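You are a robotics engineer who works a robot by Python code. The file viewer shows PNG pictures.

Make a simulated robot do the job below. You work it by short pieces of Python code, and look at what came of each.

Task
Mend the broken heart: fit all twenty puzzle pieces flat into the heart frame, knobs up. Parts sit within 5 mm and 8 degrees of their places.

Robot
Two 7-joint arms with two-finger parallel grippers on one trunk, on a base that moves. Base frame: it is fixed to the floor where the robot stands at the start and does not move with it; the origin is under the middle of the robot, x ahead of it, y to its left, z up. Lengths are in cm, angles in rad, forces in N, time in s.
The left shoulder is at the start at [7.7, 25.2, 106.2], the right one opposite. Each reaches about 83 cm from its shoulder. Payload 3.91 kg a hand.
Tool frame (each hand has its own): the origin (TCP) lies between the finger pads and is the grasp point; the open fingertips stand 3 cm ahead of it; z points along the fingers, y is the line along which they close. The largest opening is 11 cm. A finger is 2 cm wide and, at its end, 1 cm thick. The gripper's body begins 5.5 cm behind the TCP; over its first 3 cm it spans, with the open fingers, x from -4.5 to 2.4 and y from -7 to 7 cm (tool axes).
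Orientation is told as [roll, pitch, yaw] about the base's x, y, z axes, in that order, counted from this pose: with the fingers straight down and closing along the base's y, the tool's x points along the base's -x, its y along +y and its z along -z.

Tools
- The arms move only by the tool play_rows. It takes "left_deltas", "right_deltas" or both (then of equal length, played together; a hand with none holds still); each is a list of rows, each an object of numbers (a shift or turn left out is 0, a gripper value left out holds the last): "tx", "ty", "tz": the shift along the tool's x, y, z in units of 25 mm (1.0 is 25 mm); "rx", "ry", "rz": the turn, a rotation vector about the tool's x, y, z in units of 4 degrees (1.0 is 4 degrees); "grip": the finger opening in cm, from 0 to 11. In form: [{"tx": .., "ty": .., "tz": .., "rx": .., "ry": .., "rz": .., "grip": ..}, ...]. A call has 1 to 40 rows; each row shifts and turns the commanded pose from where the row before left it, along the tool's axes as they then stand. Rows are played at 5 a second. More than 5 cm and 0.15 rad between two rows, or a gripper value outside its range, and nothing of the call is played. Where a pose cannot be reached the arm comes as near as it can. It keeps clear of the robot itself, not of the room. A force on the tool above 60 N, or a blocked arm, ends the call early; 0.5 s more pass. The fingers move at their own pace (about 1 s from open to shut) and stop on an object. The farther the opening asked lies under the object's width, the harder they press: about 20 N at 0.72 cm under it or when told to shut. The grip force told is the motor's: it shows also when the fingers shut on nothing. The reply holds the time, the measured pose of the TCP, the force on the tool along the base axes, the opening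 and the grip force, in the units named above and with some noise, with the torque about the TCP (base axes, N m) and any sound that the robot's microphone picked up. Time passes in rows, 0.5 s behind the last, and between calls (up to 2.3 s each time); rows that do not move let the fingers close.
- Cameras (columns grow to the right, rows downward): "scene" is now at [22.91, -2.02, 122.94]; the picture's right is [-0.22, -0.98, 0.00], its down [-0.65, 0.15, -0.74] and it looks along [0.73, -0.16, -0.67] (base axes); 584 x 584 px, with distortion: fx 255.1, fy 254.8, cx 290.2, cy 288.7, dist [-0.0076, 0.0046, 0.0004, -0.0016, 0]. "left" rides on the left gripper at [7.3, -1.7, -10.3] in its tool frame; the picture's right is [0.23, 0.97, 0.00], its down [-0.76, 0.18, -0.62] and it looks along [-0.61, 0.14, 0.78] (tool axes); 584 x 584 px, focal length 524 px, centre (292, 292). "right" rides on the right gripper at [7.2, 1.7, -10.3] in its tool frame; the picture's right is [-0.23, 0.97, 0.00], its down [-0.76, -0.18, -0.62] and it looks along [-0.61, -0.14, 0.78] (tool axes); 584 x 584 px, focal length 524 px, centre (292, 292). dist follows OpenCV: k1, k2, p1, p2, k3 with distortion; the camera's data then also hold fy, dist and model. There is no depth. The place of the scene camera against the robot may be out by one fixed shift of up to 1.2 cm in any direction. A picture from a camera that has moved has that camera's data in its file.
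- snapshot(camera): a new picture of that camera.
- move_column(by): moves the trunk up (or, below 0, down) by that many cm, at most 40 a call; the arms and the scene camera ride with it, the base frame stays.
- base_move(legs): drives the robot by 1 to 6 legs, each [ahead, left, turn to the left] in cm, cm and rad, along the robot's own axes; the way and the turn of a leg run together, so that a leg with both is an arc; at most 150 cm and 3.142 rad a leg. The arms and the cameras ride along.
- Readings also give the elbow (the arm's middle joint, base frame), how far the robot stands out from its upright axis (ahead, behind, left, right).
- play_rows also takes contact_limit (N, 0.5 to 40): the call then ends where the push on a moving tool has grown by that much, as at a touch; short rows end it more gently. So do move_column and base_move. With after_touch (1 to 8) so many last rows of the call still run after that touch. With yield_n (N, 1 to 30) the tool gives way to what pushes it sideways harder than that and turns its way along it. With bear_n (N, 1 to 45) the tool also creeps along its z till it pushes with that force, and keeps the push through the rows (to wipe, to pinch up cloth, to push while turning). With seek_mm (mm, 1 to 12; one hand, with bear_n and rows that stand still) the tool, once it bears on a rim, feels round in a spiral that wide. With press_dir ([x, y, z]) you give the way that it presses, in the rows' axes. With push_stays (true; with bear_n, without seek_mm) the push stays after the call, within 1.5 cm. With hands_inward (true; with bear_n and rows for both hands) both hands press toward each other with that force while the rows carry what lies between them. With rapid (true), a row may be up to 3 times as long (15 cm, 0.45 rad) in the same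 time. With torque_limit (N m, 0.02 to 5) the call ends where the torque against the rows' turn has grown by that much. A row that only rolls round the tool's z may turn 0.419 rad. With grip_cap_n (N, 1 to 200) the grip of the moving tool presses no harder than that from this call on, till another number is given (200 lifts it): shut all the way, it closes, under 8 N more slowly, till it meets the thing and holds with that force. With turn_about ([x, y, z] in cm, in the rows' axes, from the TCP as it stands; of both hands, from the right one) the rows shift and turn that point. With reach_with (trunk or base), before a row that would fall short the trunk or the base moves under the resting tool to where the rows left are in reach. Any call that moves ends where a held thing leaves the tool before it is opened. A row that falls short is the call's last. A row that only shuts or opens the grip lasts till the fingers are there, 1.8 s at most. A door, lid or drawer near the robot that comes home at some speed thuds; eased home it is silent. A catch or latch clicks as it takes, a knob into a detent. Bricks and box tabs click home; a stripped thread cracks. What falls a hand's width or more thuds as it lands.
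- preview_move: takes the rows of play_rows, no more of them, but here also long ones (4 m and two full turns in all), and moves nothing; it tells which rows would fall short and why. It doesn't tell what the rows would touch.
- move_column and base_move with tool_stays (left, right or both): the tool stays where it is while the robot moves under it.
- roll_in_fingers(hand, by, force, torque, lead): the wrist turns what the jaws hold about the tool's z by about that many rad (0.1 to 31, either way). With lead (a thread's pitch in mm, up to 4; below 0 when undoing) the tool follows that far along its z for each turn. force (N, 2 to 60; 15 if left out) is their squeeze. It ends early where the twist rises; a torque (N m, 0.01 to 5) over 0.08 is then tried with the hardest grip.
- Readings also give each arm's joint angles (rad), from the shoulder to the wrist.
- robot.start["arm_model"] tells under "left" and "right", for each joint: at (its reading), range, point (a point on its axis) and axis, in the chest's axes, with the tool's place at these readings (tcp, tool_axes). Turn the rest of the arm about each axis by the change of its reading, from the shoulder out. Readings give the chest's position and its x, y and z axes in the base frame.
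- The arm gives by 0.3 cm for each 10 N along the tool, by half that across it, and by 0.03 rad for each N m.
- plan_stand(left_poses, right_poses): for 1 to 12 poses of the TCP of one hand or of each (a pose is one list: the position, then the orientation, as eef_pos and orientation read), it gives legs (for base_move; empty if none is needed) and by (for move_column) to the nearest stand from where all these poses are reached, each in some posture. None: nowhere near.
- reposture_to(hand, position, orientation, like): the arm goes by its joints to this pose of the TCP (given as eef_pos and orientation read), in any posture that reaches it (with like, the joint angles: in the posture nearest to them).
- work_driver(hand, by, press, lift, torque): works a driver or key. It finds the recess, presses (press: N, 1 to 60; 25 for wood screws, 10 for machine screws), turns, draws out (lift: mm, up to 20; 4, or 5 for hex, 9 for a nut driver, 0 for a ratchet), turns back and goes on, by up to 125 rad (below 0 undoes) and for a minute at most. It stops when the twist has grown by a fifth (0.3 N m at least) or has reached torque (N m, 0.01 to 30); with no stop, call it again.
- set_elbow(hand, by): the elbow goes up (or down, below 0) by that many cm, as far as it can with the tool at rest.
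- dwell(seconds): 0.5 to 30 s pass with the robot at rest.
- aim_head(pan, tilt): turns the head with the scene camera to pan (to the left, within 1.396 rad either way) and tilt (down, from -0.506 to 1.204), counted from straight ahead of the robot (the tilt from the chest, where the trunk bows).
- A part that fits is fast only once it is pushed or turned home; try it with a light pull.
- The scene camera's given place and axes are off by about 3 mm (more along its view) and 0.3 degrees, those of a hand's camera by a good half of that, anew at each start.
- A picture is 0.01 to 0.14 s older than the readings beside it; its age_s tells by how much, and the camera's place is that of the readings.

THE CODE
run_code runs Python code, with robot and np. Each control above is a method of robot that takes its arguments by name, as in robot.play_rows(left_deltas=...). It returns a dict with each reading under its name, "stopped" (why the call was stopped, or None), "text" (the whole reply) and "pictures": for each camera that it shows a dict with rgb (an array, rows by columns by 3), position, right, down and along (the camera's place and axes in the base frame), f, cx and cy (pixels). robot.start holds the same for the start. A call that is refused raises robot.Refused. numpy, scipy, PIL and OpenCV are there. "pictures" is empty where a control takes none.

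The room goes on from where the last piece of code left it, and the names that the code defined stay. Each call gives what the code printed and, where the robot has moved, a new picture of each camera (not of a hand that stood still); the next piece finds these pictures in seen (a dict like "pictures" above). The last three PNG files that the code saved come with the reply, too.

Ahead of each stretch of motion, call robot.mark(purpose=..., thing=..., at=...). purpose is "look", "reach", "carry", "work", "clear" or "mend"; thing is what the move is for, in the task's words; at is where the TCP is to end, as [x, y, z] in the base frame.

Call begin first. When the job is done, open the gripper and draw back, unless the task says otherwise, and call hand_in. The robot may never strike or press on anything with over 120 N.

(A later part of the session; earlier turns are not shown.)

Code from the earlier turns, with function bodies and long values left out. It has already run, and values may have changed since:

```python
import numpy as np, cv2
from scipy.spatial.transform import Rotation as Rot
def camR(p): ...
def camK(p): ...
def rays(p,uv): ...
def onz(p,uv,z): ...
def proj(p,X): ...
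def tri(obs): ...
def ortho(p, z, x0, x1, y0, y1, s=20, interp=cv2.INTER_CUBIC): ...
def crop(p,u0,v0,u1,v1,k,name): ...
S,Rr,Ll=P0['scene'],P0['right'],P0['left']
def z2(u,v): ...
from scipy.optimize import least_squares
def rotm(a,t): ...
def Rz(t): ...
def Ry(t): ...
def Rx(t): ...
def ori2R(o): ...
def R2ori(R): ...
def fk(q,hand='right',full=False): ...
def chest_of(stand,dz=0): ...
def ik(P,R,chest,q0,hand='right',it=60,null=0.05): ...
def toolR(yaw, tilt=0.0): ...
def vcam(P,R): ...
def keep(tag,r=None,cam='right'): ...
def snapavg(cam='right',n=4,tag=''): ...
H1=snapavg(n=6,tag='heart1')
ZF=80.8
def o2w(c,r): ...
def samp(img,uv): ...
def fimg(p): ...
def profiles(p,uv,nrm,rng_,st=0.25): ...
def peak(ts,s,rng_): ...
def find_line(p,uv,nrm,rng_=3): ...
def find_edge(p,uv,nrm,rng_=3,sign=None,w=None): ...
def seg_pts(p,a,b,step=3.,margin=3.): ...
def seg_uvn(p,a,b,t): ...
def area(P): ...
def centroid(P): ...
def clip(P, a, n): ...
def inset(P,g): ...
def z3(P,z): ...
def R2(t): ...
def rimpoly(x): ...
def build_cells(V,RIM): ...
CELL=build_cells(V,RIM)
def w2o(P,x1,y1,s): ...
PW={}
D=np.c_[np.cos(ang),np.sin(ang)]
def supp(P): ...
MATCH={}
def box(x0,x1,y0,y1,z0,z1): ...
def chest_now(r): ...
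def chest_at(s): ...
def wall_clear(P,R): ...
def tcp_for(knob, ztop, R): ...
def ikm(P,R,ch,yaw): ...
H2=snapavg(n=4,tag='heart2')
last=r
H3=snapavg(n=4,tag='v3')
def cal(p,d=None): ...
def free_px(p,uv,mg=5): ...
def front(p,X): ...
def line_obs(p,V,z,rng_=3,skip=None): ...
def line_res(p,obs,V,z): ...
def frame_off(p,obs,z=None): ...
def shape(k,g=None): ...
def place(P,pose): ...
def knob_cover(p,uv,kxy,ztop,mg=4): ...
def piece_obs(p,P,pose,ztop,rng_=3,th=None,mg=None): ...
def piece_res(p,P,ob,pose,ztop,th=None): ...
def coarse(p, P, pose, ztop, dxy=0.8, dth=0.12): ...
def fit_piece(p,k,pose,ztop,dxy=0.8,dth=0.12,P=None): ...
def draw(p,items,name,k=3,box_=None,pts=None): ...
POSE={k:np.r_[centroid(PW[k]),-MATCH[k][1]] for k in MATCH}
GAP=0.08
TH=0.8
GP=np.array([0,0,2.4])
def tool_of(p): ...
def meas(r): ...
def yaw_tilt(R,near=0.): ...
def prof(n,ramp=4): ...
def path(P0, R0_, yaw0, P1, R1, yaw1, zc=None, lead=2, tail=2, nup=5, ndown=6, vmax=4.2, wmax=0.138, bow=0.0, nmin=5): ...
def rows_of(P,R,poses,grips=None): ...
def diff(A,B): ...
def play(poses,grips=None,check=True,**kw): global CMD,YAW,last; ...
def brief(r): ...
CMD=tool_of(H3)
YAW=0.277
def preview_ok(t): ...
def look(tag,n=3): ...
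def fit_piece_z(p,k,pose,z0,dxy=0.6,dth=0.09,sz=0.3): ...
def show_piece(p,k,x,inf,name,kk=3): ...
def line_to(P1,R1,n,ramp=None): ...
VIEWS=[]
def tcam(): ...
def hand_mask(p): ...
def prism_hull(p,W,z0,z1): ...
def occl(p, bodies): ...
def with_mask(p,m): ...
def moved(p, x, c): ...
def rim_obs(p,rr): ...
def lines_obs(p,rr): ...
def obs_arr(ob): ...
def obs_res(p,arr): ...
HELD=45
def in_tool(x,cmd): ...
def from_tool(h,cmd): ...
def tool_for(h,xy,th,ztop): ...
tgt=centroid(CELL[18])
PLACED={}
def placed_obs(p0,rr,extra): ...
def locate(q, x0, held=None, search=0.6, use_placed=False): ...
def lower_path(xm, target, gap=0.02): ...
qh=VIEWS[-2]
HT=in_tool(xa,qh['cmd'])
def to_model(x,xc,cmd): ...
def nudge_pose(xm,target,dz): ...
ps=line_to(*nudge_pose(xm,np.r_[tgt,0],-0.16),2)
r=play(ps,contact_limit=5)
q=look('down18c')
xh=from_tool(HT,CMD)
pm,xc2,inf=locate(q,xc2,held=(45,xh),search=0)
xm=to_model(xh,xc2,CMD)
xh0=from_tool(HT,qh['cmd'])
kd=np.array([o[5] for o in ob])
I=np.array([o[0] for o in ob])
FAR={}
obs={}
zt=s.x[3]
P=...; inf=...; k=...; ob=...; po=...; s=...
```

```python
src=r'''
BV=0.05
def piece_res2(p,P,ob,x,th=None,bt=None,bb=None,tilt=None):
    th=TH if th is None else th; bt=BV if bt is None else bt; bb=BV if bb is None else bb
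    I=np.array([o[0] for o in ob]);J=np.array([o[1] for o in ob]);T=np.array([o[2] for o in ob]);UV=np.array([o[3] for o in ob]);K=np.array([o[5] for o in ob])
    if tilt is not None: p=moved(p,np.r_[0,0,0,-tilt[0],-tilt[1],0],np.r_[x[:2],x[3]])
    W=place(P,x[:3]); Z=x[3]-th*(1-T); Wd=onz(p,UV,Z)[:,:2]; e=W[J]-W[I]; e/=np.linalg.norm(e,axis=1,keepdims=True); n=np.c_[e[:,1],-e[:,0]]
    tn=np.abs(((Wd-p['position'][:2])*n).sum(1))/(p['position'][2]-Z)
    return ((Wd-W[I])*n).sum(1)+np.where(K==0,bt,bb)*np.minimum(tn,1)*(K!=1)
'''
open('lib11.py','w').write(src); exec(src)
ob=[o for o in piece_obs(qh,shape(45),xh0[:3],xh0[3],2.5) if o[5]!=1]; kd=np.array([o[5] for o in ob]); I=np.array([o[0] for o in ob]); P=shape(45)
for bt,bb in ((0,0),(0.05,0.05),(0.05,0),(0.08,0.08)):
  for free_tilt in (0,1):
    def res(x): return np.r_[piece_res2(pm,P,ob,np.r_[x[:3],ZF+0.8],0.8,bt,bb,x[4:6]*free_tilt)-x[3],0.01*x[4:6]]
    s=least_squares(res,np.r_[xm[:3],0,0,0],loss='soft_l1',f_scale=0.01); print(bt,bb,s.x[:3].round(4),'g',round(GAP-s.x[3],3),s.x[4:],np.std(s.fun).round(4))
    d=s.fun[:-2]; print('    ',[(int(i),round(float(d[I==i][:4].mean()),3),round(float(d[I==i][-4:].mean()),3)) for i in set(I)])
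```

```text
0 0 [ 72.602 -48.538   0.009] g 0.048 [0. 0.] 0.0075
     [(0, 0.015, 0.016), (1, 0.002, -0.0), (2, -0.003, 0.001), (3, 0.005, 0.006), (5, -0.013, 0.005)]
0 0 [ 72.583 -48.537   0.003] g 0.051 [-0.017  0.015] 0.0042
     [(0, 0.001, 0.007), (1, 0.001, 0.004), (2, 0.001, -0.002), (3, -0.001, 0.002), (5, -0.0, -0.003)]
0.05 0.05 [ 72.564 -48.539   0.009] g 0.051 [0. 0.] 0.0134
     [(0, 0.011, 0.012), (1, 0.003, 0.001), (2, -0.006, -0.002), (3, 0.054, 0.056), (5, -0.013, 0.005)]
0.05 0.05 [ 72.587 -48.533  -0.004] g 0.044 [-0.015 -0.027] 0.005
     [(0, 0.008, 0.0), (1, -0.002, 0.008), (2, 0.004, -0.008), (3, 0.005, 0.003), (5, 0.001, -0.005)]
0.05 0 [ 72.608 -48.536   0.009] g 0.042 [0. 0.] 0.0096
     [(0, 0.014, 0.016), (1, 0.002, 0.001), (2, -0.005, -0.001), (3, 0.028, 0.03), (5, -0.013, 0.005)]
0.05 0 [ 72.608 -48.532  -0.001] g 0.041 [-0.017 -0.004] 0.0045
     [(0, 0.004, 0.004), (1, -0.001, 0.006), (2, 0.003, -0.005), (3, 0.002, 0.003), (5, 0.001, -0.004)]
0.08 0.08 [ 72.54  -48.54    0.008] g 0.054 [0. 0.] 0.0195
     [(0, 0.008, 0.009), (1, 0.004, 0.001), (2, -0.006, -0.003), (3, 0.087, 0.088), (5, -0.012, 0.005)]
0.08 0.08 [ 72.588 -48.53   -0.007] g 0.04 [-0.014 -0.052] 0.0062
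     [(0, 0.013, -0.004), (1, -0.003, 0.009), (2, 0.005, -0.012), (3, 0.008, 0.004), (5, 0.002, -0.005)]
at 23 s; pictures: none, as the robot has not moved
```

```python
src=r'''
GAP=0.055; BT=0.04; BB=0.02
def fit_held(p,k,x0,dxy=0.2,dth=0.03,sz=0.3,st=0.008,rrs=(3,2.5,2)):
    P=shape(k); x=np.r_[x0[:4],0,0]
    if dxy: x[:3]=coarse(p,P,x[:3],x[3],dxy,dth)
    for rr in rrs:
        ob=piece_obs(p,P,x[:3],x[3],rr); kd=np.array([o[5] for o in ob]); xs=x.copy(); w=np.where(kd==1,0.15,1)
        s=least_squares(lambda x:np.r_[w*piece_res2(p,P,ob,x,TH,BT,BB,x[4:6]),0.01*(x[:3]-xs[:3]),0.03*(x[3]-x0[3])/sz,0.03*x[4:6]/st],x,loss='soft_l1',f_scale=0.01,x_scale=[1,1,.3,1,.3,.3]); x=s.x
    d=s.fun[:-6][kd!=1]; J=s.jac
    return x,dict(n=int((kd!=1).sum()),rms=float(np.sqrt(np.mean(d**2))),sig=0.01*np.sqrt(np.diag(np.linalg.pinv(J.T@J))*8),ob=ob,d=d)
def fkw(r):
    c,A=chest_now(r); p,R=fk(r['right_joint angles']); return c+A@p,A@R
def in_tool(x,cmd):
    t=x[4:6] if len(x)>4 else (0,0)
    return cmd[1].T@(np.r_[x[:2],x[3]]-cmd[0]), cmd[1].T@Rot.from_rotvec([t[0],t[1],0]).as_matrix()@Rz(x[2])
'''
open('lib12.py','w').write(src); exec(src)
xa,inf=fit_held(qh,45,xh0,0); print(xa,inf['n'],inf['rms'],inf['sig']); HT=in_tool(xa,qh['cmd'])
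xm=to_model(from_tool(HT,CMD),xc2,CMD); print(xm,xm[3]-TH-ZF)
# the commanded pose stayed where the stop found the tool
CMD=VIEWS[-2]['cmd']; xc2=xc2+np.r_[VIEWS[-1]['cmd'][0]-CMD[0],0,0,0]
f0=fkw(last)
ps=line_to(*nudge_pose(xm,np.r_[tgt,0],0.02),2)
r=play(ps,check=False); brief(r)
q=look('down18d'); xh=from_tool(HT,CMD)
pm,xc2,inf=locate(q,xc2,held=(45,xh),search=0.15); print(xc2,inf['nl'],inf['nr'],inf['rms'])
xm2=to_model(xh,xc2,CMD); print(xm2,tgt,xm2[3]-TH-ZF,'moved',xm2-xm,'fk',fkw(r)[0]-f0[0])
```

```text
[ 72.418 -48.837   0.001  82.835  -0.008  -0.002] 104 0.004693576958268399 [0.016 0.006 0.005 0.022 0.007 0.008]
[ 72.549 -48.54    0.     81.643] 0.04337322607399585
t 23.8 pos [71.59, -48.64, 85.25] meas-cmd [0.06 0.01 0.15] [-0.002  0.004  0.005] F [0.0, -0.5, 1.5] w 1.17 18.3 q [0.34, 2.0, -1.11, 1.99, 1.09, -0.17, 0.9] el [53.72, -54.83, 131.36] chest [22.79, -7.53, 120.66]
[ 0.244  0.022  0.006 -0.003 -0.001  0.002] 330 113 0.014274243887493149
[ 72.474 -48.457  -0.001  81.642] [ 72.605 -48.448] 0.04233820890672746 moved [-0.076  0.082 -0.001 -0.001] fk [0.014 0.106 0.056]
at 24 s; pictures: scene
```

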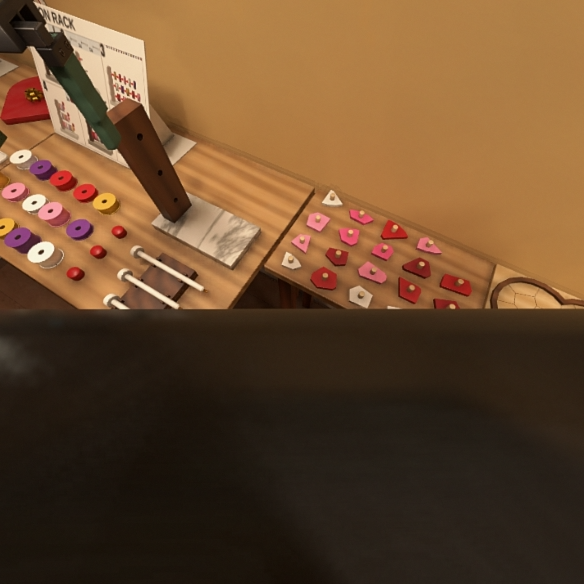

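```python
f0=fkw(last); xm=xm2
ps=line_to(*nudge_pose(xm,np.r_[tgt,0],0.0),2)
r=play(ps,check=False); brief(r)
q=look('down18e'); xh=from_tool(HT,CMD)
pm,xc2,inf=locate(q,xc2,held=(45,xh),search=0.15); print(xc2,inf['nl'],inf['nr'],inf['rms'])
xm2=to_model(xh,xc2,CMD); print(xm2,tgt,xm2[3]-TH-ZF,'moved',xm2-xm,'fk',fkw(r)[0]-f0[0]); print(r['right_joint angles'])
crop(q,150,50,450,300,4,'a.png')
```

```text
t 24.2 pos [71.63, -48.59, 85.3] meas-cmd [-0.03  0.05  0.2 ] [-0.002  0.004  0.006] F [-0.3, 0.2, 2.0] w 1.17 18.6 q [0.34, 2.0, -1.11, 1.99, 1.09, -0.17, 0.9] el [53.92, -55.03, 131.11] chest [22.76, -7.51, 120.67]
[ 0.181  0.067 -0.001 -0.001  0.001  0.002] 331 112 0.014096766837735919
[ 72.541 -48.4    -0.001  81.635] [ 72.605 -48.448] 0.035187220745626746 moved [ 0.067  0.058 -0.    -0.007] fk [0.143 0.113 0.033]
[0.342, 1.995, -1.108, 1.988, 1.089, -0.171, 0.901]
at 24 s; pictures: scene, a.png
```

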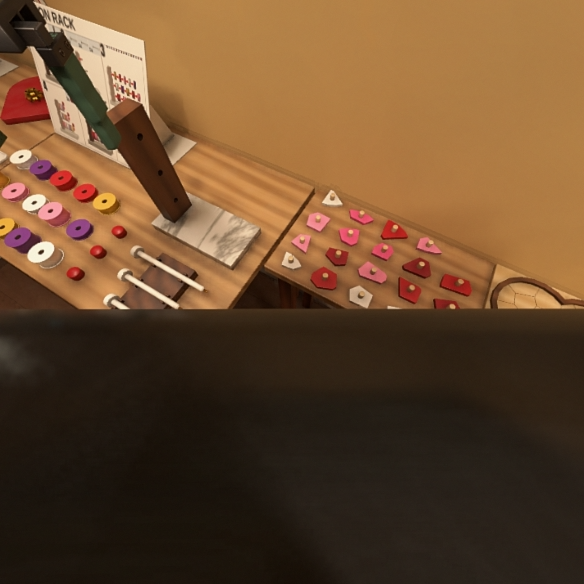

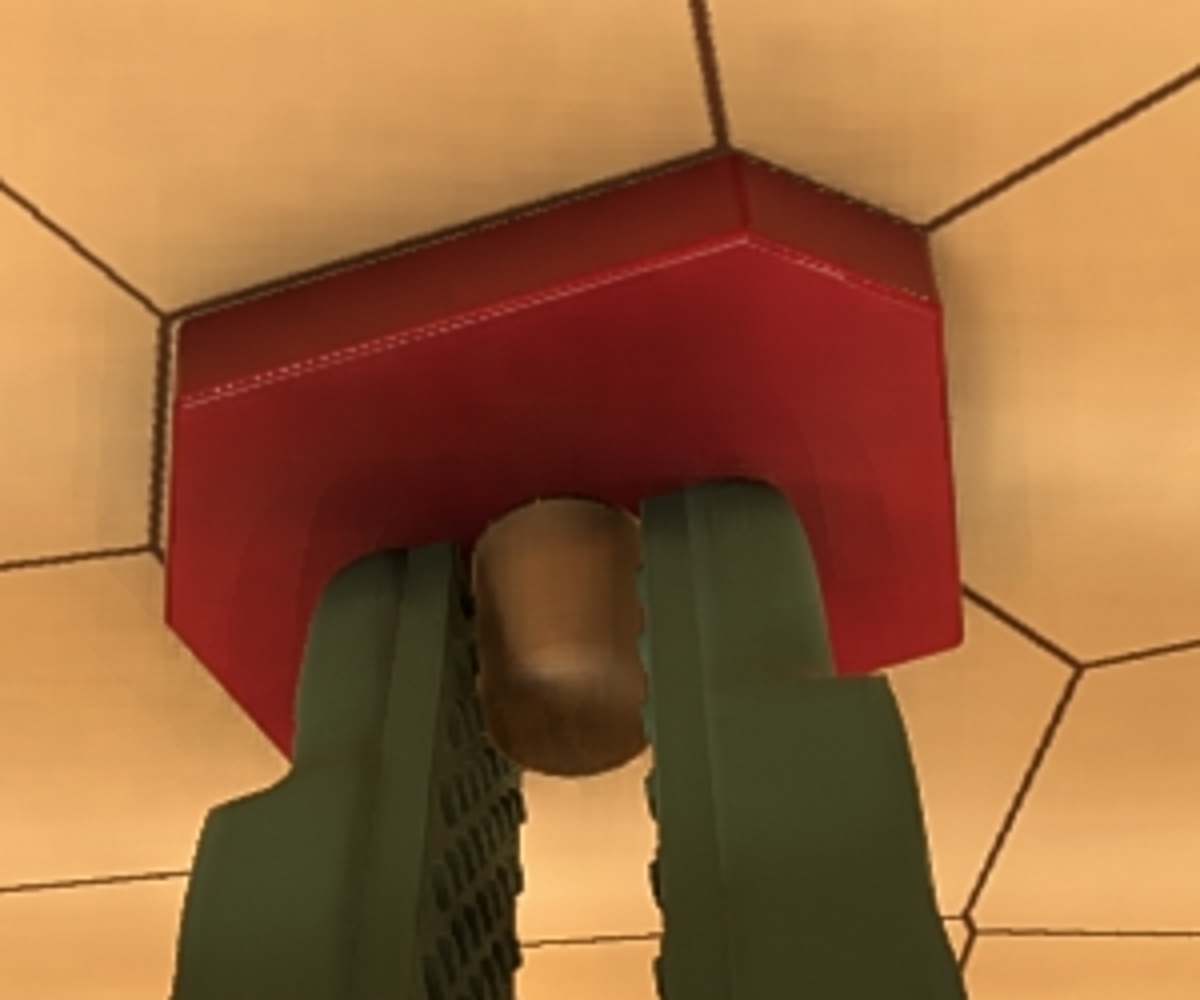

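```python
from scipy.optimize import linprog
import functools, random
def inside(P,x): return cv2.pointPolygonTest((P*100).astype(np.float32),(float(x[0]*100),float(x[1]*100)),False)>0
NB={}
for c,P in CELL.items():
    L=[]
    for i in range(len(P)):
        e=P[(i+1)%len(P)]-P[i]; l=np.linalg.norm(e); n=np.array([e[1],-e[0]])/l; m=P[i]+e/2+n*0.05
        o=[k for k in CELL if k!=c and inside(CELL[k],m)]
        if l>0.3: L.append((o[0] if o else 0,n,l))
    NB[c]=L
@functools.lru_cache(None)
def room(c,pl,omax=0.3):
    E=[(n,0.06 if o==0 else 0.11) for o,n,l in NB[c] if o==0 or o in pl]
    if not E: return 0.3,(0.,0.)
    A=[[n[0],n[1],1] for n,g in E]+[[d[0],d[1],0] for d in D[::20]]; b=[g for n,g in E]+[omax]*18
    s=linprog([0,0,-1],A,b,bounds=[(None,None)]*2+[(None,0.3)]); return s.x[2],tuple(s.x[:2])
def nbs(c,done): return frozenset(o for o,n,l in NB[c] if o in done)
PIECE={v[0]:k for k,v in MATCH.items()}
def score(order):
    done={18}; s=0
    for c in order:
        s+=np.exp(-(room(c,nbs(c,done))[0]/0.1)**2/2)*(0.3 if c==order[-1] else 1); done.add(c)
    return s
best=[]
for lastc in (19,10,9,16,20,11):
    random.seed(1); o=[c for c in CELL if c not in(18,lastc)]; random.shuffle(o); o=o+[lastc]; s=score(o)
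    for it in range(9000):
        i,j=random.randrange(18),random.randrange(18); o2=o[:]; o2.insert(j,o2.pop(i)); s2=score(o2)
        if s2<s-0.06*(1-it/9000)*np.log(random.random()): o,s=o2,s2
    done={18}; out=[]
    for c in o: out.append((c,round(room(c,nbs(c,done))[0],2))); done.add(c)
    print(round(s,2),[(c,float(v)) for c,v in out])
print({c:(PIECE[c],round(np.rad2deg(MATCH[PIECE[c]][1]))) for c in CELL})
```

```text
4.34 [(1, 0.3), (14, 0.21), (5, 0.3), (10, 0.27), (7, 0.12), (13, 0.25), (4, 0.21), (8, 0.15), (12, 0.28), (15, 0.24), (20, 0.23), (2, 0.17), (6, 0.09), (16, 0.21), (3, 0.19), (17, 0.11), (9, 0.11), (11, 0.09), (19, 0.11)]
4.4 [(5, 0.3), (1, 0.3), (14, 0.21), (7, 0.12), (13, 0.25), (15, 0.24), (4, 0.21), (12, 0.28), (8, 0.15), (6, 0.09), (2, 0.17), (11, 0.3), (20, 0.23), (9, 0.09), (16, 0.21), (19, 0.11), (3, 0.19), (17, 0.11), (10, 0.08)]
4.31 [(5, 0.3), (1, 0.3), (7, 0.12), (14, 0.21), (13, 0.25), (6, 0.09), (12, 0.28), (10, 0.27), (15, 0.24), (11, 0.11), (20, 0.23), (2, 0.17), (4, 0.21), (16, 0.21), (3, 0.19), (8, 0.15), (19, 0.11), (17, 0.11), (9, 0.09)]
4.51 [(10, 0.27), (1, 0.3), (14, 0.21), (13, 0.25), (8, 0.15), (9, 0.11), (7, 0.12), (5, 0.3), (12, 0.28), (15, 0.24), (2, 0.17), (4, 0.21), (20, 0.23), (11, 0.09), (3, 0.19), (6, 0.09), (17, 0.16), (19, 0.11), (16, 0.11)]
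4.72 [(1, 0.3), (14, 0.21), (5, 0.3), (13, 0.25), (7, 0.12), (6, 0.09), (10, 0.27), (12, 0.28), (15, 0.24), (8, 0.15), (9, 0.11), (2, 0.17), (4, 0.21), (16, 0.3), (3, 0.19), (17, 0.11), (11, 0.09), (19, 0.11), (20, 0.11)]
4.29 [(1, 0.3), (14, 0.21), (5, 0.3), (13, 0.25), (12, 0.28), (15, 0.24), (4, 0.21), (20, 0.23), (10, 0.27), (2, 0.17), (7, 0.12), (16, 0.21), (8, 0.15), (9, 0.11), (6, 0.09), (19, 0.11), (3, 0.19), (17, 0.11), (11, 0.09)]
{1: (42, 21), 2: (25, 153), 3: (21, 17), 4: (41, 158), 5: (43, -27), 6: (35, 179), 7: (44, 37), 8: (14, -153), 9: (34, 101), 10: (24, -132), 11: (31, -130), 12: (15, 143), 13: (32, 88), 14: (11, 89), 15: (33, -163), 16: (22, -17), 17: (23, 16), 18: (45, 16), 19: (12, -139), 20: (13, -29)}
at 24 s; pictures: none, as the robot has not moved
```

```python
robot.mark(purpose="clear",thing="dark red puzzle piece",at=CMD[0].round(1).tolist())
r=play([CMD],[2.3],check=False); brief(r)
q=look('open18')
pm,xc3,inf=locate(q,xc2,held=(45,xh),search=0.1); print(xc3,inf['nl'],inf['rms'])
xp,inf=fit_held(pm,45,np.r_[xm2[:3],ZF+TH],0,sz=0.01,st=0.001,rrs=(2,1.5)); print(xm2,xp,inf['n'],inf['rms'])
im1=draw(pm,[(z3(place(shape(45),xp[:3]),xp[3]),(0,255,255))],'a.png',4,box_=[150,50,450,300],pts=[o[3] for o in inf['ob']])
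```

```text
t 24.8 pos [71.81, -48.52, 85.3] meas-cmd [0.15 0.12 0.2 ] [-0.002  0.004  0.006] F [-0.1, 0.3, 0.8] w 2.29 0.2 q [0.34, 1.99, -1.11, 1.99, 1.09, -0.17, 0.9] el [53.92, -55.03, 131.11] chest [22.79, -7.5, 120.66]
[ 0.281  0.16  -0.035  0.     0.     0.002] 338 0.014168753780964367
[ 72.541 -48.4    -0.001  81.635] [ 72.448 -48.424  -0.002  81.649   0.     -0.   ] 97 0.010783450290666656
at 25 s; pictures: scene, right, a.png
```

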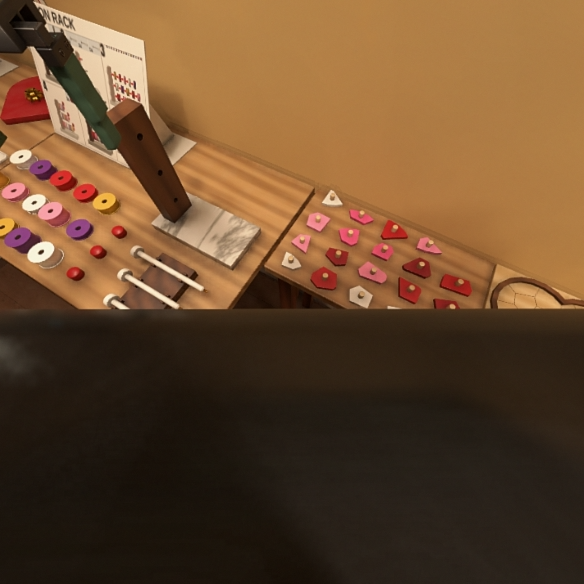

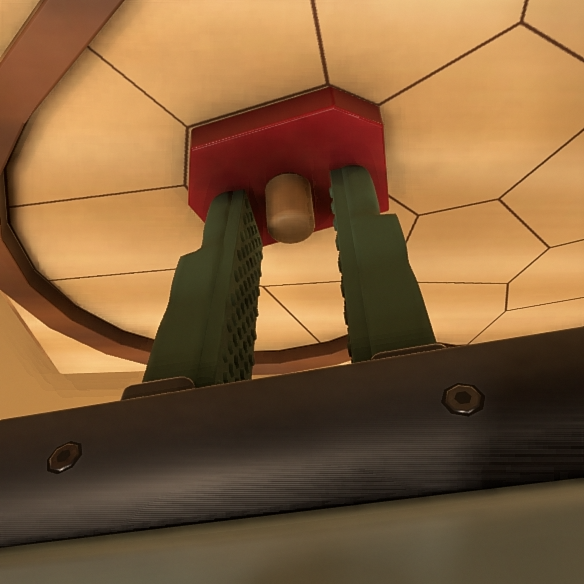

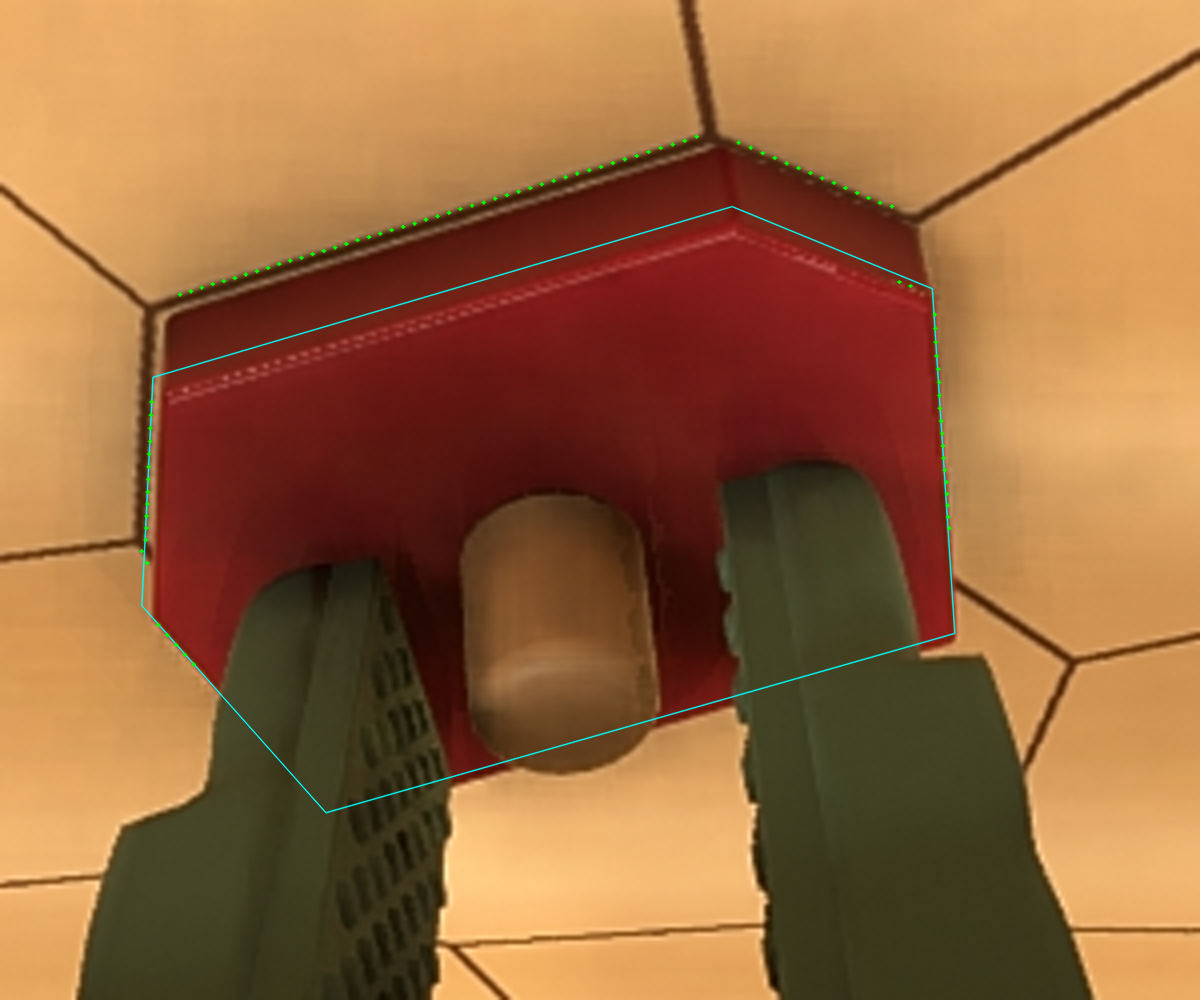

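```python
src=r'''
def poly_d(P,x): return -cv2.pointPolygonTest((P*100).astype(np.float32),(float(x[0]*100),float(x[1]*100)),True)/100
def bodies(skip=None):
    B=[(k,np.r_[POSE[k],ZTC]) for k in ONTABLE if k!=skip]
    return B+[(k,np.r_[x[:2]-XC[:2],x[2],x[3]-XC[2]]) for k,x in PLACED.items() if k!=skip]
def path_gap(poses,held=None,w=2.3,own=None):
    # least distance of the fingers and the held piece from the other knobs and pieces
    seq=[CMD]+list(poses); best=(9,None); B=bodies(held)
    for i in range(len(seq)-1):
        for s in (0.25,0.5,0.75,1):
            P=seq[i][0]+(seq[i+1][0]-seq[i][0])*s; R=seq[i][1]@Rot.from_rotvec(Rot.from_matrix(seq[i][1].T@seq[i+1][1]).as_rotvec()*s).as_matrix()
            if held: x=from_tool(HT,(P,R)); W=place(shape(held),x[:3]); zb=x[3]-TH
            for k,b in B:
                if np.linalg.norm(b[:2]-P[:2])>10: continue
                if held:
                    d=max(poly_d(W,b[:2])-0.6,zb-b[3]-1.6)
                    if d<best[0]: best=(d,('piece-knob',k,i))
                    if zb<b[3]+0.4:
                        W2=place(shape(k),b[:3]); d=min(min(poly_d(W,v) for v in W2),min(poly_d(W2,v) for v in W))
                        if d<best[0]: best=(d,('piece-piece',k,i))
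                for z in (0.4,1.0,1.6):
                    l=R.T@(np.r_[b[:2],b[3]+z]-P); dz=l[2]-3
                    dy=max(abs(l[1])-w/2-1.0,w/2-abs(l[1]),0); d=max(np.hypot(max(abs(l[0])-1,0),dy)-0.6,dz)
                    if d<best[0]: best=(d,('finger-knob',k,i))
    return round(float(best[0]),2),best[1]
def gheight(tilt): return 1.0+0.75*abs(tilt)
def grasp_pose(xy,ztop,yaw,tilt):
    R=toolR(yaw,tilt); return np.r_[xy,ztop+gheight(tilt)]-R@GP,R
def options(k,dth=None,src=None,dst=None,nxt=0.,top=6):
    src=POSE[k][:2] if src is None else src; dst=centroid(CELL[MATCH[k][0]]) if dst is None else dst
    d0=(-POSE[k][2]+np.pi)%(2*np.pi)-np.pi if dth is None else dth; out=[]
    for d in (d0,d0-2*np.pi*np.sign(d0)):
        if abs(d)>3.9: continue
        for tl in (0,0.1,0.2,0.3,0.4):
            for yg in np.arange(-1.5,3.3,0.05):
                yp=yg+d
                if yp<-2.0 or yp>2.6 or yg<np.interp(src[1],[-23,-3,15],[-1.15,-0.85,-0.65]): continue
                wc=min(wall_clear(*grasp_pose(src,80.7,yg,tl)),wall_clear(*grasp_pose(dst,81.6,yp,tl)))
                if wc<1.5: continue
                out.append((0.5*abs(yg-YAW)+0.5*abs(yp-nxt)+0.25*(yg-0.3)**2+0.25*yp**2+abs(d)+2.5*tl+1.0*max(0,3-wc),yg,tl,yp,wc))
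    return [tuple(round(float(v),2) for v in o) for o in sorted(out)[:top]]
def reach(k,yg,tl,go=True):
    Pg,R=grasp_pose(POSE[k][:2],ZTC,yg,tl); Ph=Pg+[0,0,4.0]-np.r_[R[:2,2],0]*4.0
    G0=CMD[0]+CMD[1]@GP
    for bow in (0,2,4,6,8):
        ps=path(*CMD,YAW,Ph,R,yg,zc=88.0,lead=1,tail=0,nup=5,ndown=6,bow=bow)
        if min(wall_clear(*p) for p in ps[:-1])>=min(1.5,wall_clear(*ps[-1])-0.1,wall_clear(*CMD)-0.1): break
    gr=[None]*len(ps)
    if last['right_grip_width']<1.8: ps=[CMD]+ps; gr=[2.3]+gr
    g=path_gap(ps); print('reach',k,len(ps),'rows, bow',bow,'gap',g); assert g[0]>0.15
    if not go: return ps,gr
    robot.mark(purpose="reach",thing=NAME[k],at=Pg.round(1).tolist())
    r=play(ps,gr); brief(r)
    q=look(f'hover{k}'); x,inf=fit_held(q,k,np.r_[POSE[k],ZTC],0.7,0.09)
    print('seen',x,'expected',POSE[k],inf['n'],round(inf['rms'],4)); show_piece(q,k,x,inf,'a.png')
    return x,inf
def grasp(k,x,inf):
    global HT,HELD
    assert inf['rms']<0.025 and inf['n']>50 and abs(x[3]-ZTC)<0.4
    R=CMD[1]; yaw,tl=yaw_tilt(R,YAW); POSE[k]=x[:3].copy()
    ps=line_to(np.r_[x[:2],x[3]+gheight(tl)]-R@GP,R,4)
    r=play(ps+[ps[-1]],[None]*4+[0.3]); brief(r)
    assert 1.05<r['right_grip_width']<1.3 and not r['stopped']
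    q=look(f'grasp{k}'); x2,inf=fit_held(q,k,x,0.25,0.03,sz=0.1); print('held',x2,inf['n'],round(inf['rms'],4))
    assert inf['rms']<0.025
    HT=in_tool(x2,CMD); HELD=k
    if k in ONTABLE: ONTABLE.remove(k)
    return x2
def flat_tool(xy,th,ztop):
    # tool pose that brings the held piece there, turned about the upright only
    x=from_tool(HT,CMD); R=Rz(th-x[2])@CMD[1]; return np.r_[xy,ztop]-R@HT[0],R
def carry(k,yp,off=(0,0),h=1.45):
    tgt=centroid(CELL[MATCH[k][0]])+off
    P1,R1=flat_tool(tgt-XC[:2],-XC[5],ZF-XC[2]+TH+h)
    for bow in (0,2,4,6,8):
        ps=path(*CMD,YAW,P1,R1,yp,zc=87.6,lead=1,tail=1,bow=bow)
        if min(wall_clear(*p) for p in ps)>=min(1.5,wall_clear(*ps[-1])-0.1,wall_clear(*CMD)-0.1): break
    g=path_gap(ps,k,1.2); print('carry',k,len(ps),'rows, bow',bow,'gap',g); assert g[0]>0.3
    robot.mark(purpose="carry",thing=NAME[k]+" to its place in the heart frame",at=(P1-[0,0,h]).round(1).tolist())
    r=play(ps); brief(r)
    return measure(k,f'over{k}',refit=True,search=0.7)
def measure(k,tag,refit=False,search=0.2):
    global HT,XC,PM,XM,LINF
    q=look(tag); xh=from_tool(HT,CMD); pts=[]
    if refit:
        x,inf=fit_held(q,k,xh,0,sz=0.08,rrs=(2.5,2)); print('in hand',x[:4]-xh,x[4:],inf['n'],round(inf['rms'],4)); pts=[o[3] for o in inf['ob']]
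        if inf['rms']<0.02: HT=in_tool(x,CMD); xh=from_tool(HT,CMD)
    PM,XC,LINF=locate(q,XC,held=(k,xh),search=search); q['xc']=XC.copy(); q['held']=(k,xh); q['placed']={a:b.copy() for a,b in PLACED.items()}
    XM=to_model(xh,XC,CMD); XM[2]=(XM[2]+np.pi)%(2*np.pi)-np.pi
    print(tag,'xc',XC,'lines',LINF['nl'],'rim',LINF['nr'],'rms',round(LINF['rms'],4),'sig',LINF['sig'][:3],'| off',XM[:2]-centroid(CELL[MATCH[k][0]]),'turn %.4f height %.3f'%(XM[2],XM[3]-TH-ZF))
    items=[(z3(place(shape(k),XM[:3]),XM[3]),(0,255,255))]+[(z3(place(shape(a),b[:3]),b[3]),(0,0,255)) for a,b in PLACED.items() if front(PM,z3(place(shape(a),b[:3]),b[3]))]
    draw(PM,items,'b.png',2,box_=[0,0,584,420],pts=[o[3] for o in LINF['ob']]+pts)
    return XM
'''
open('lib13.py','w').write(src); exec(src)
COL={11:'white',12:'red',13:'white',14:'white',15:'pink',21:'pink',22:'dark red',23:'light pink',24:'red',25:'dark red',31:'light pink',32:'pink',33:'pink',34:'dark red',35:'red',41:'white',42:'pink',43:'red',44:'light pink',45:'dark red'}
NAME={k:f"{COL[k]} puzzle piece (row {k//10}, column {k%10})" for k in COL}
XC=xc3.copy(); ZTC=80.58
PLACED[45]=np.r_[72.59,-48.37,0,ZF+TH]; ONTABLE=[k for k in MATCH if k!=45]
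for k in MATCH: POSE[k]=np.r_[centroid(PW[k])+[0.05,-0.45],-MATCH[k][1]]
print(options(43))
ps,gr=reach(43,0.25,0.3,go=False)
print(robot.preview_move(right_deltas=rows_of(*CMD,ps,gr))['text'])
```

```text
[(1.42, 0.0, 0.2, -0.47, 3.01), (1.47, 0.15, 0.3, -0.32, 3.13), (1.52, 0.05, 0.2, -0.42, 2.83), (1.54, 0.1, 0.3, -0.37, 3.41), (1.56, 0.2, 0.3, -0.27, 2.85), (1.58, 0.3, 0.4, -0.17, 3.17)]
reach 43 16 rows, bow 0 gap (0.34, ('finger-knob', 45, 1))
every row is in reach
at 25 s; pictures: scene
```

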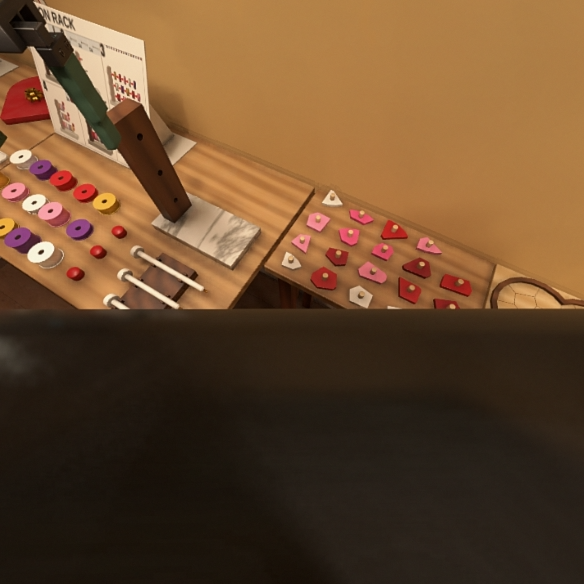

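```python
s_=open('lib13.py').read().replace("zc=88.0,lead=1,tail=0","zc=88.0,lead=2,tail=0"); open('lib13.py','w').write(s_); exec(s_)
x,inf=reach(43,0.05,0.22)
```

```text
reach 43 17 rows, bow 0 gap (0.48, ('finger-knob', 45, 0))
t 28.9 pos [80.65, -3.78, 88.13] meas-cmd [0.01 0.34 0.04] [-0.005 -0.     0.003] F [0.3, -0.4, -0.3] w 2.29 0.1 q [1.05, 0.52, -0.69, 1.63, 0.64, -1.78, 1.07] el [63.27, -30.69, 99.2] chest [22.78, -7.53, 120.7]
seen [82.154 -4.135  0.455 80.58   0.001 -0.001] expected [82.033 -4.048  0.471] 132 0.0099
at 29 s; pictures: scene, right, a.png
```

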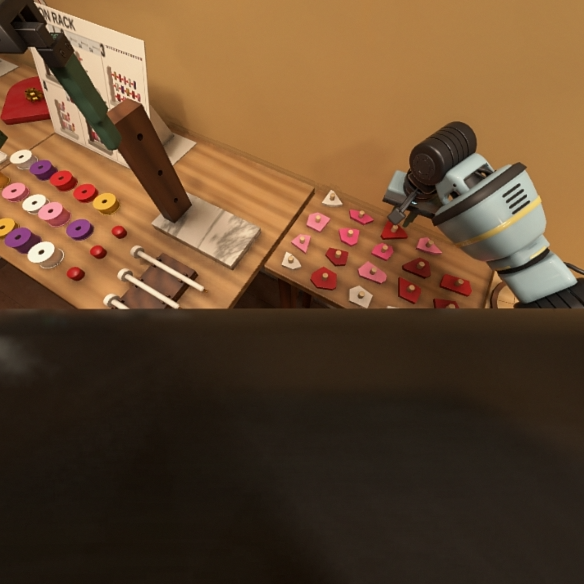

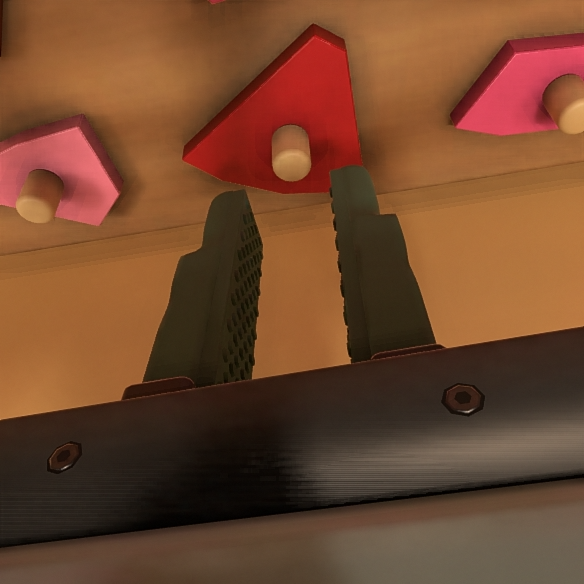

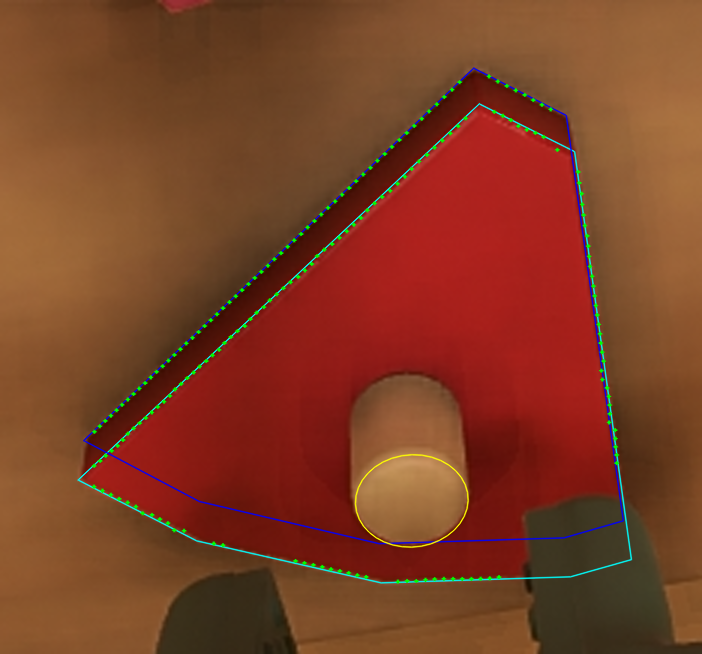

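```python
x2=grasp(43,x,inf)
xm=carry(43,0.05-0.455)
```

```text
t 31.2 pos [81.58, -4.13, 84.11] meas-cmd [-0.05  0.03  0.02] [-0.005 -0.     0.003] F [-0.1, 0.0, 0.5] w 1.21 17.5 q [1.02, 0.51, -0.71, 1.53, 0.6, -1.67, 1.03] el [62.27, -30.68, 98.26] chest [22.77, -7.53, 120.7]
held [82.156 -4.146  0.455 80.723 -0.001  0.002] 114 0.0046
carry 43 18 rows, bow 0 gap (1.65, ('piece-piece', 33, 1))
t 35.3 pos [78.98, -53.03, 86.41] meas-cmd [ 0.01  0.13 -0.04] [-0.002  0.001  0.003] F [-0.2, -0.3, -0.2] w 1.2 17.3 q [-0.31, 1.02, 0.68, 1.69, 0.99, -1.41, 0.71] el [45.23, -58.01, 106.16] chest [22.81, -7.57, 120.8]
in hand [-0.006 -0.008 -0.005  0.01 ] [-0.007  0.003] 114 0.0059
over43 xc [ 0.416  0.287 -0.11  -0.    -0.004 -0.   ] lines 144 rim 85 rms 0.0102 sig [0.011 0.012 0.015] | off [0.132 0.118] turn -0.0071 height 1.384
at 35 s; pictures: scene, right, b.png
```

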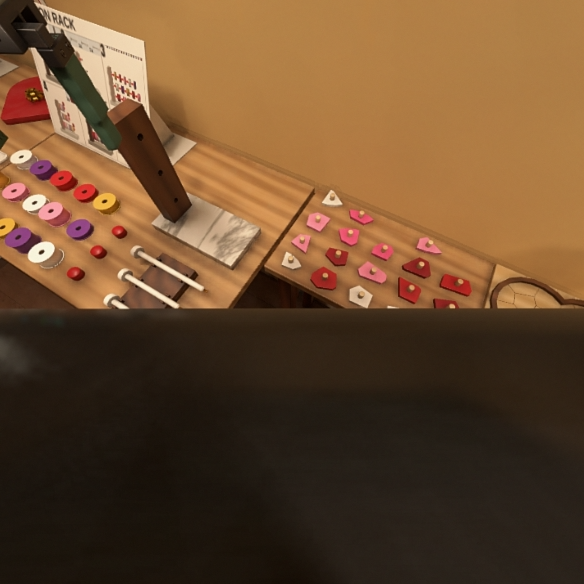

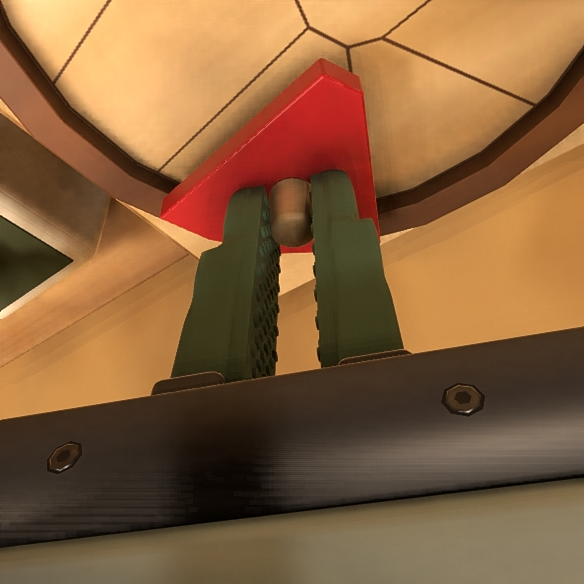

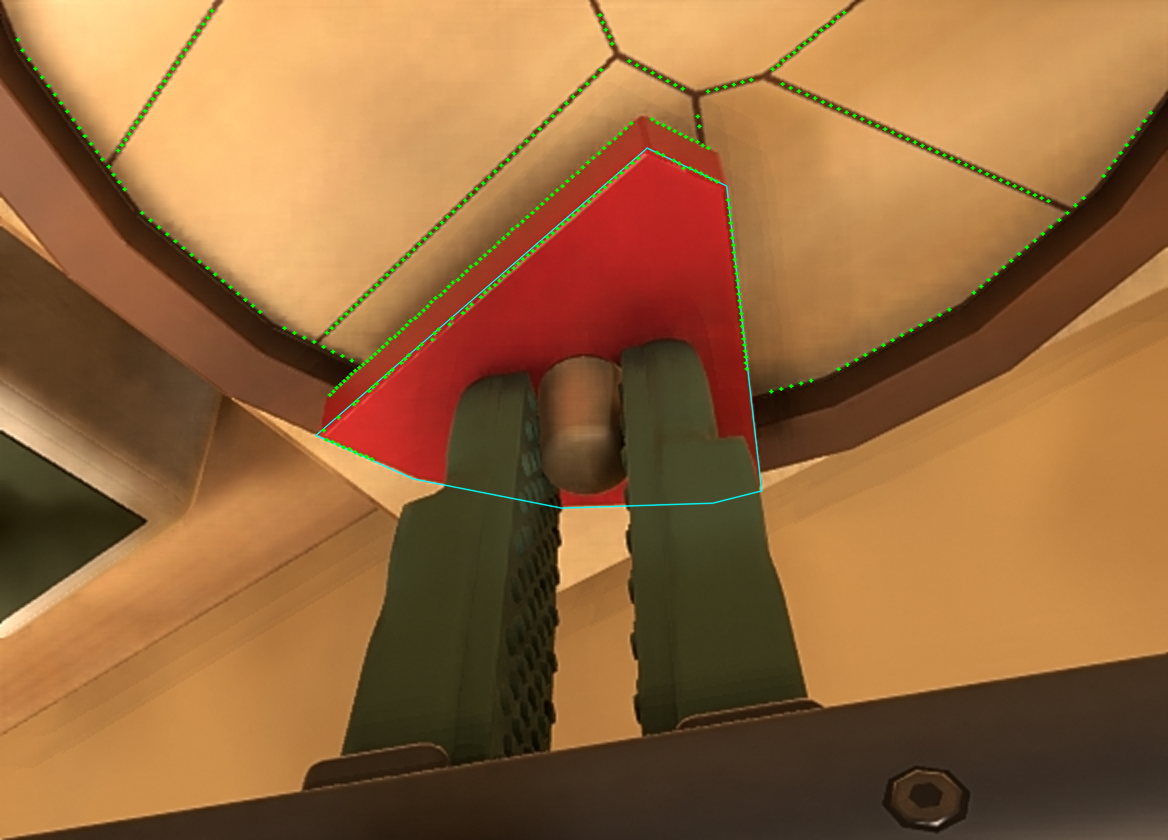

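```python
src=r'''
def step_pose(xm,xy,th,height):
    P0,R0_=CMD; Q=Rz(th-xm[2]); c=np.r_[from_tool(HT,CMD)[:2],P0[2]]
    return c+Q@(P0-c)+np.r_[xy-xm[:2],height-(xm[3]-TH-ZF)],Q@R0_
def insert(k,entry,final,th=0.,hend=0.1,limit=4):
    c=centroid(CELL[MATCH[k][0]]); e=c+entry; f=c+final; xm=XM; h=xm[3]-TH-ZF
    L=[]
    if h>1.1: L+=[(xm[:2]+0.7*(e-xm[:2]),xm[2]+0.7*(th-xm[2]),h-0.5*(h-1.0)),(e,th,1.0)]
    else: L+=[(e,th,h-0.02)]
    L+=[(e,th,0.65),(e,th,0.35)]
    L+=[(e+0.6*(f-e),th,0.18),(f,th,hend)] if np.linalg.norm(f-e)>0.04 else [(f,th,hend)]
    r=play([step_pose(xm,*a) for a in L],contact_limit=limit,check=False); brief(r)
    return measure(k,f'down{k}')
'''
open('lib14.py','w').write(src); exec(src)
f0=fkw(last); xm0=XM.copy()
xm=insert(43,np.array([-0.12,0.12]),np.array([0.02,-0.02]))
print('moved',xm-xm0,'fk',fkw(last)[0]-f0[0])
for v in VIEWS: print(v['tag'],fkw(v['rd'])[0]-v['cmd'][0])
```

```text
t 36.8 pos [79.03, -53.29, 85.31] meas-cmd [0.17 0.01 0.15] [0.    0.003 0.003] F [-2.0, 3.2, 0.7] w 1.2 17.2 q [-0.31, 1.01, 0.66, 1.67, 0.99, -1.38, 0.69] el [44.96, -57.76, 105.64] chest [22.8, -7.53, 120.8]
down43 xc [ 0.376  0.264  0.121 -0.001 -0.003  0.001] lines 144 rim 79 rms 0.0112 sig [0.008 0.009 0.014] | off [-0.021 -0.044] turn 0.0006 height 0.332
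moved [-0.153 -0.162  0.008 -1.053] fk [-0.222 -0.154 -1.162]
hover45 [0.219 0.011 0.144]
grasp45 [ 0.134 -0.089  0.034]
over18 [ 0.212  0.159 -0.   ]
down18 [0.151 0.112 0.099]
down18b [0.151 0.112 0.099]
down18c [ 0.003 -0.014  0.252]
down18d [-0.008  0.055  0.128]
down18e [0.003 0.159 0.161]
open18 [0.019 0.111 0.053]
hover43 [-0.029  0.254 -0.076]
grasp43 [-0.097  0.167 -0.158]
over43 [0.199 0.129 0.049]
down43 [0.09  0.117 0.172]
at 37 s; pictures: scene, right, b.png
```

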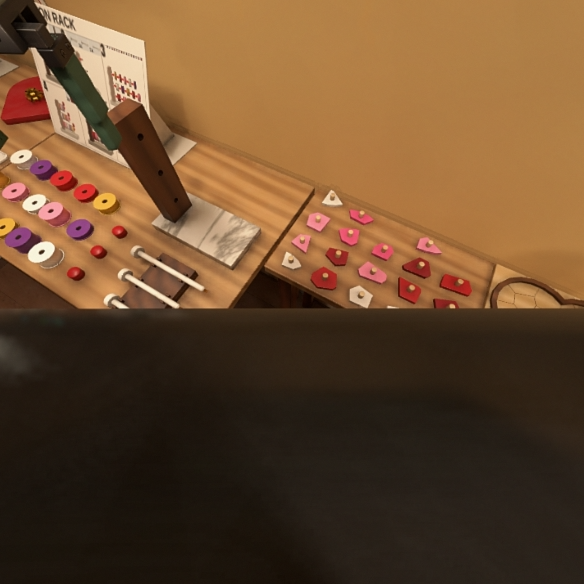

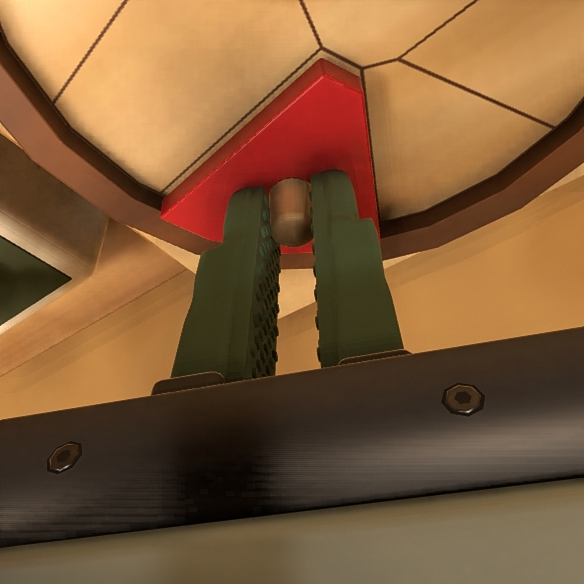

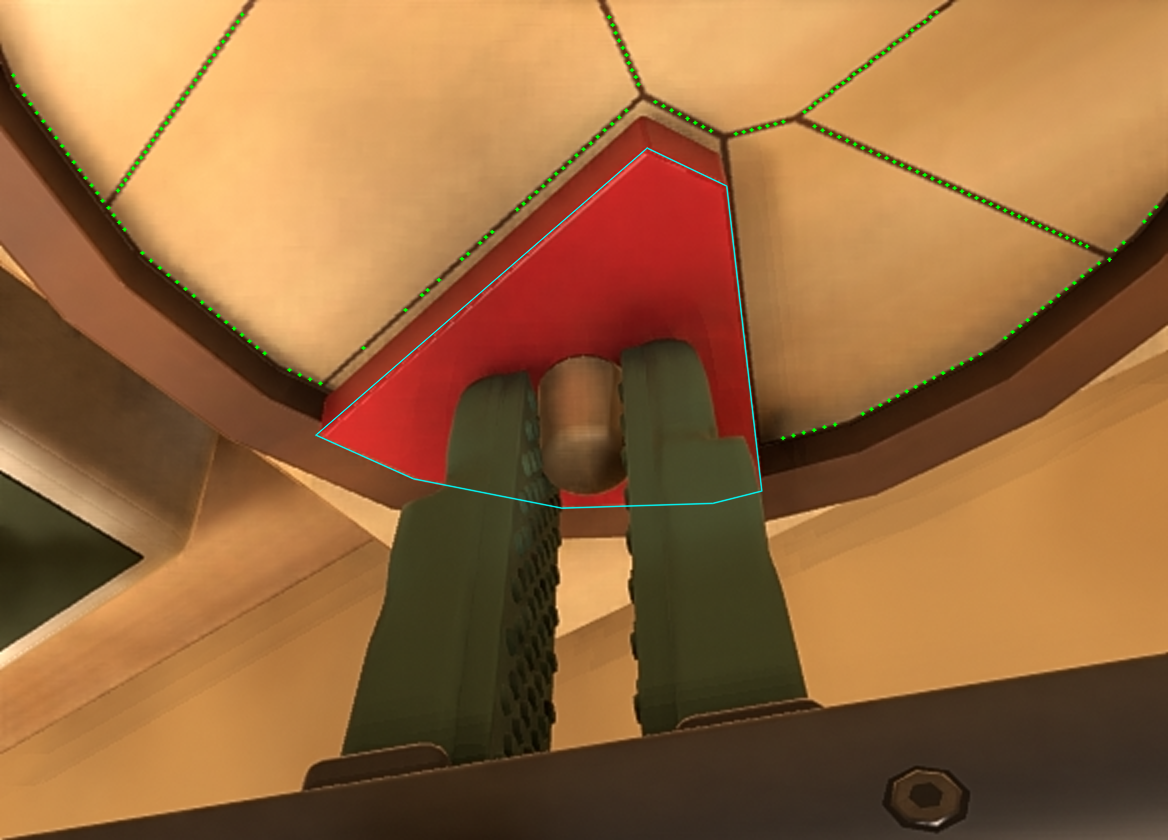

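```python
xm0=XM.copy(); c=centroid(CELL[5])
P1,R1=step_pose(XM,XM[:2]+[-0.01,0.05],0,0.06)
r=play(line_to(P1,R1,2),check=False); brief(r)
xm=measure(43,'set43'); print(xm-xm0)
```

```text
t 37.3 pos [78.91, -53.25, 85.29] meas-cmd [ 0.06 -0.    0.4 ] [0.    0.001 0.004] F [-2.2, 2.9, 4.1] w 1.2 17.4 q [-0.3, 1.01, 0.65, 1.66, 0.99, -1.38, 0.69] el [44.96, -57.76, 105.64] chest [22.77, -7.52, 120.81]
set43 xc [ 0.386  0.213  0.248 -0.001 -0.004  0.001] lines 122 rim 77 rms 0.0115 sig [0.008 0.009 0.014] | off [-0.019 -0.045] turn 0.0001 height 0.187
[ 0.001 -0.001 -0.001 -0.145]
at 37 s; pictures: scene, b.png
```

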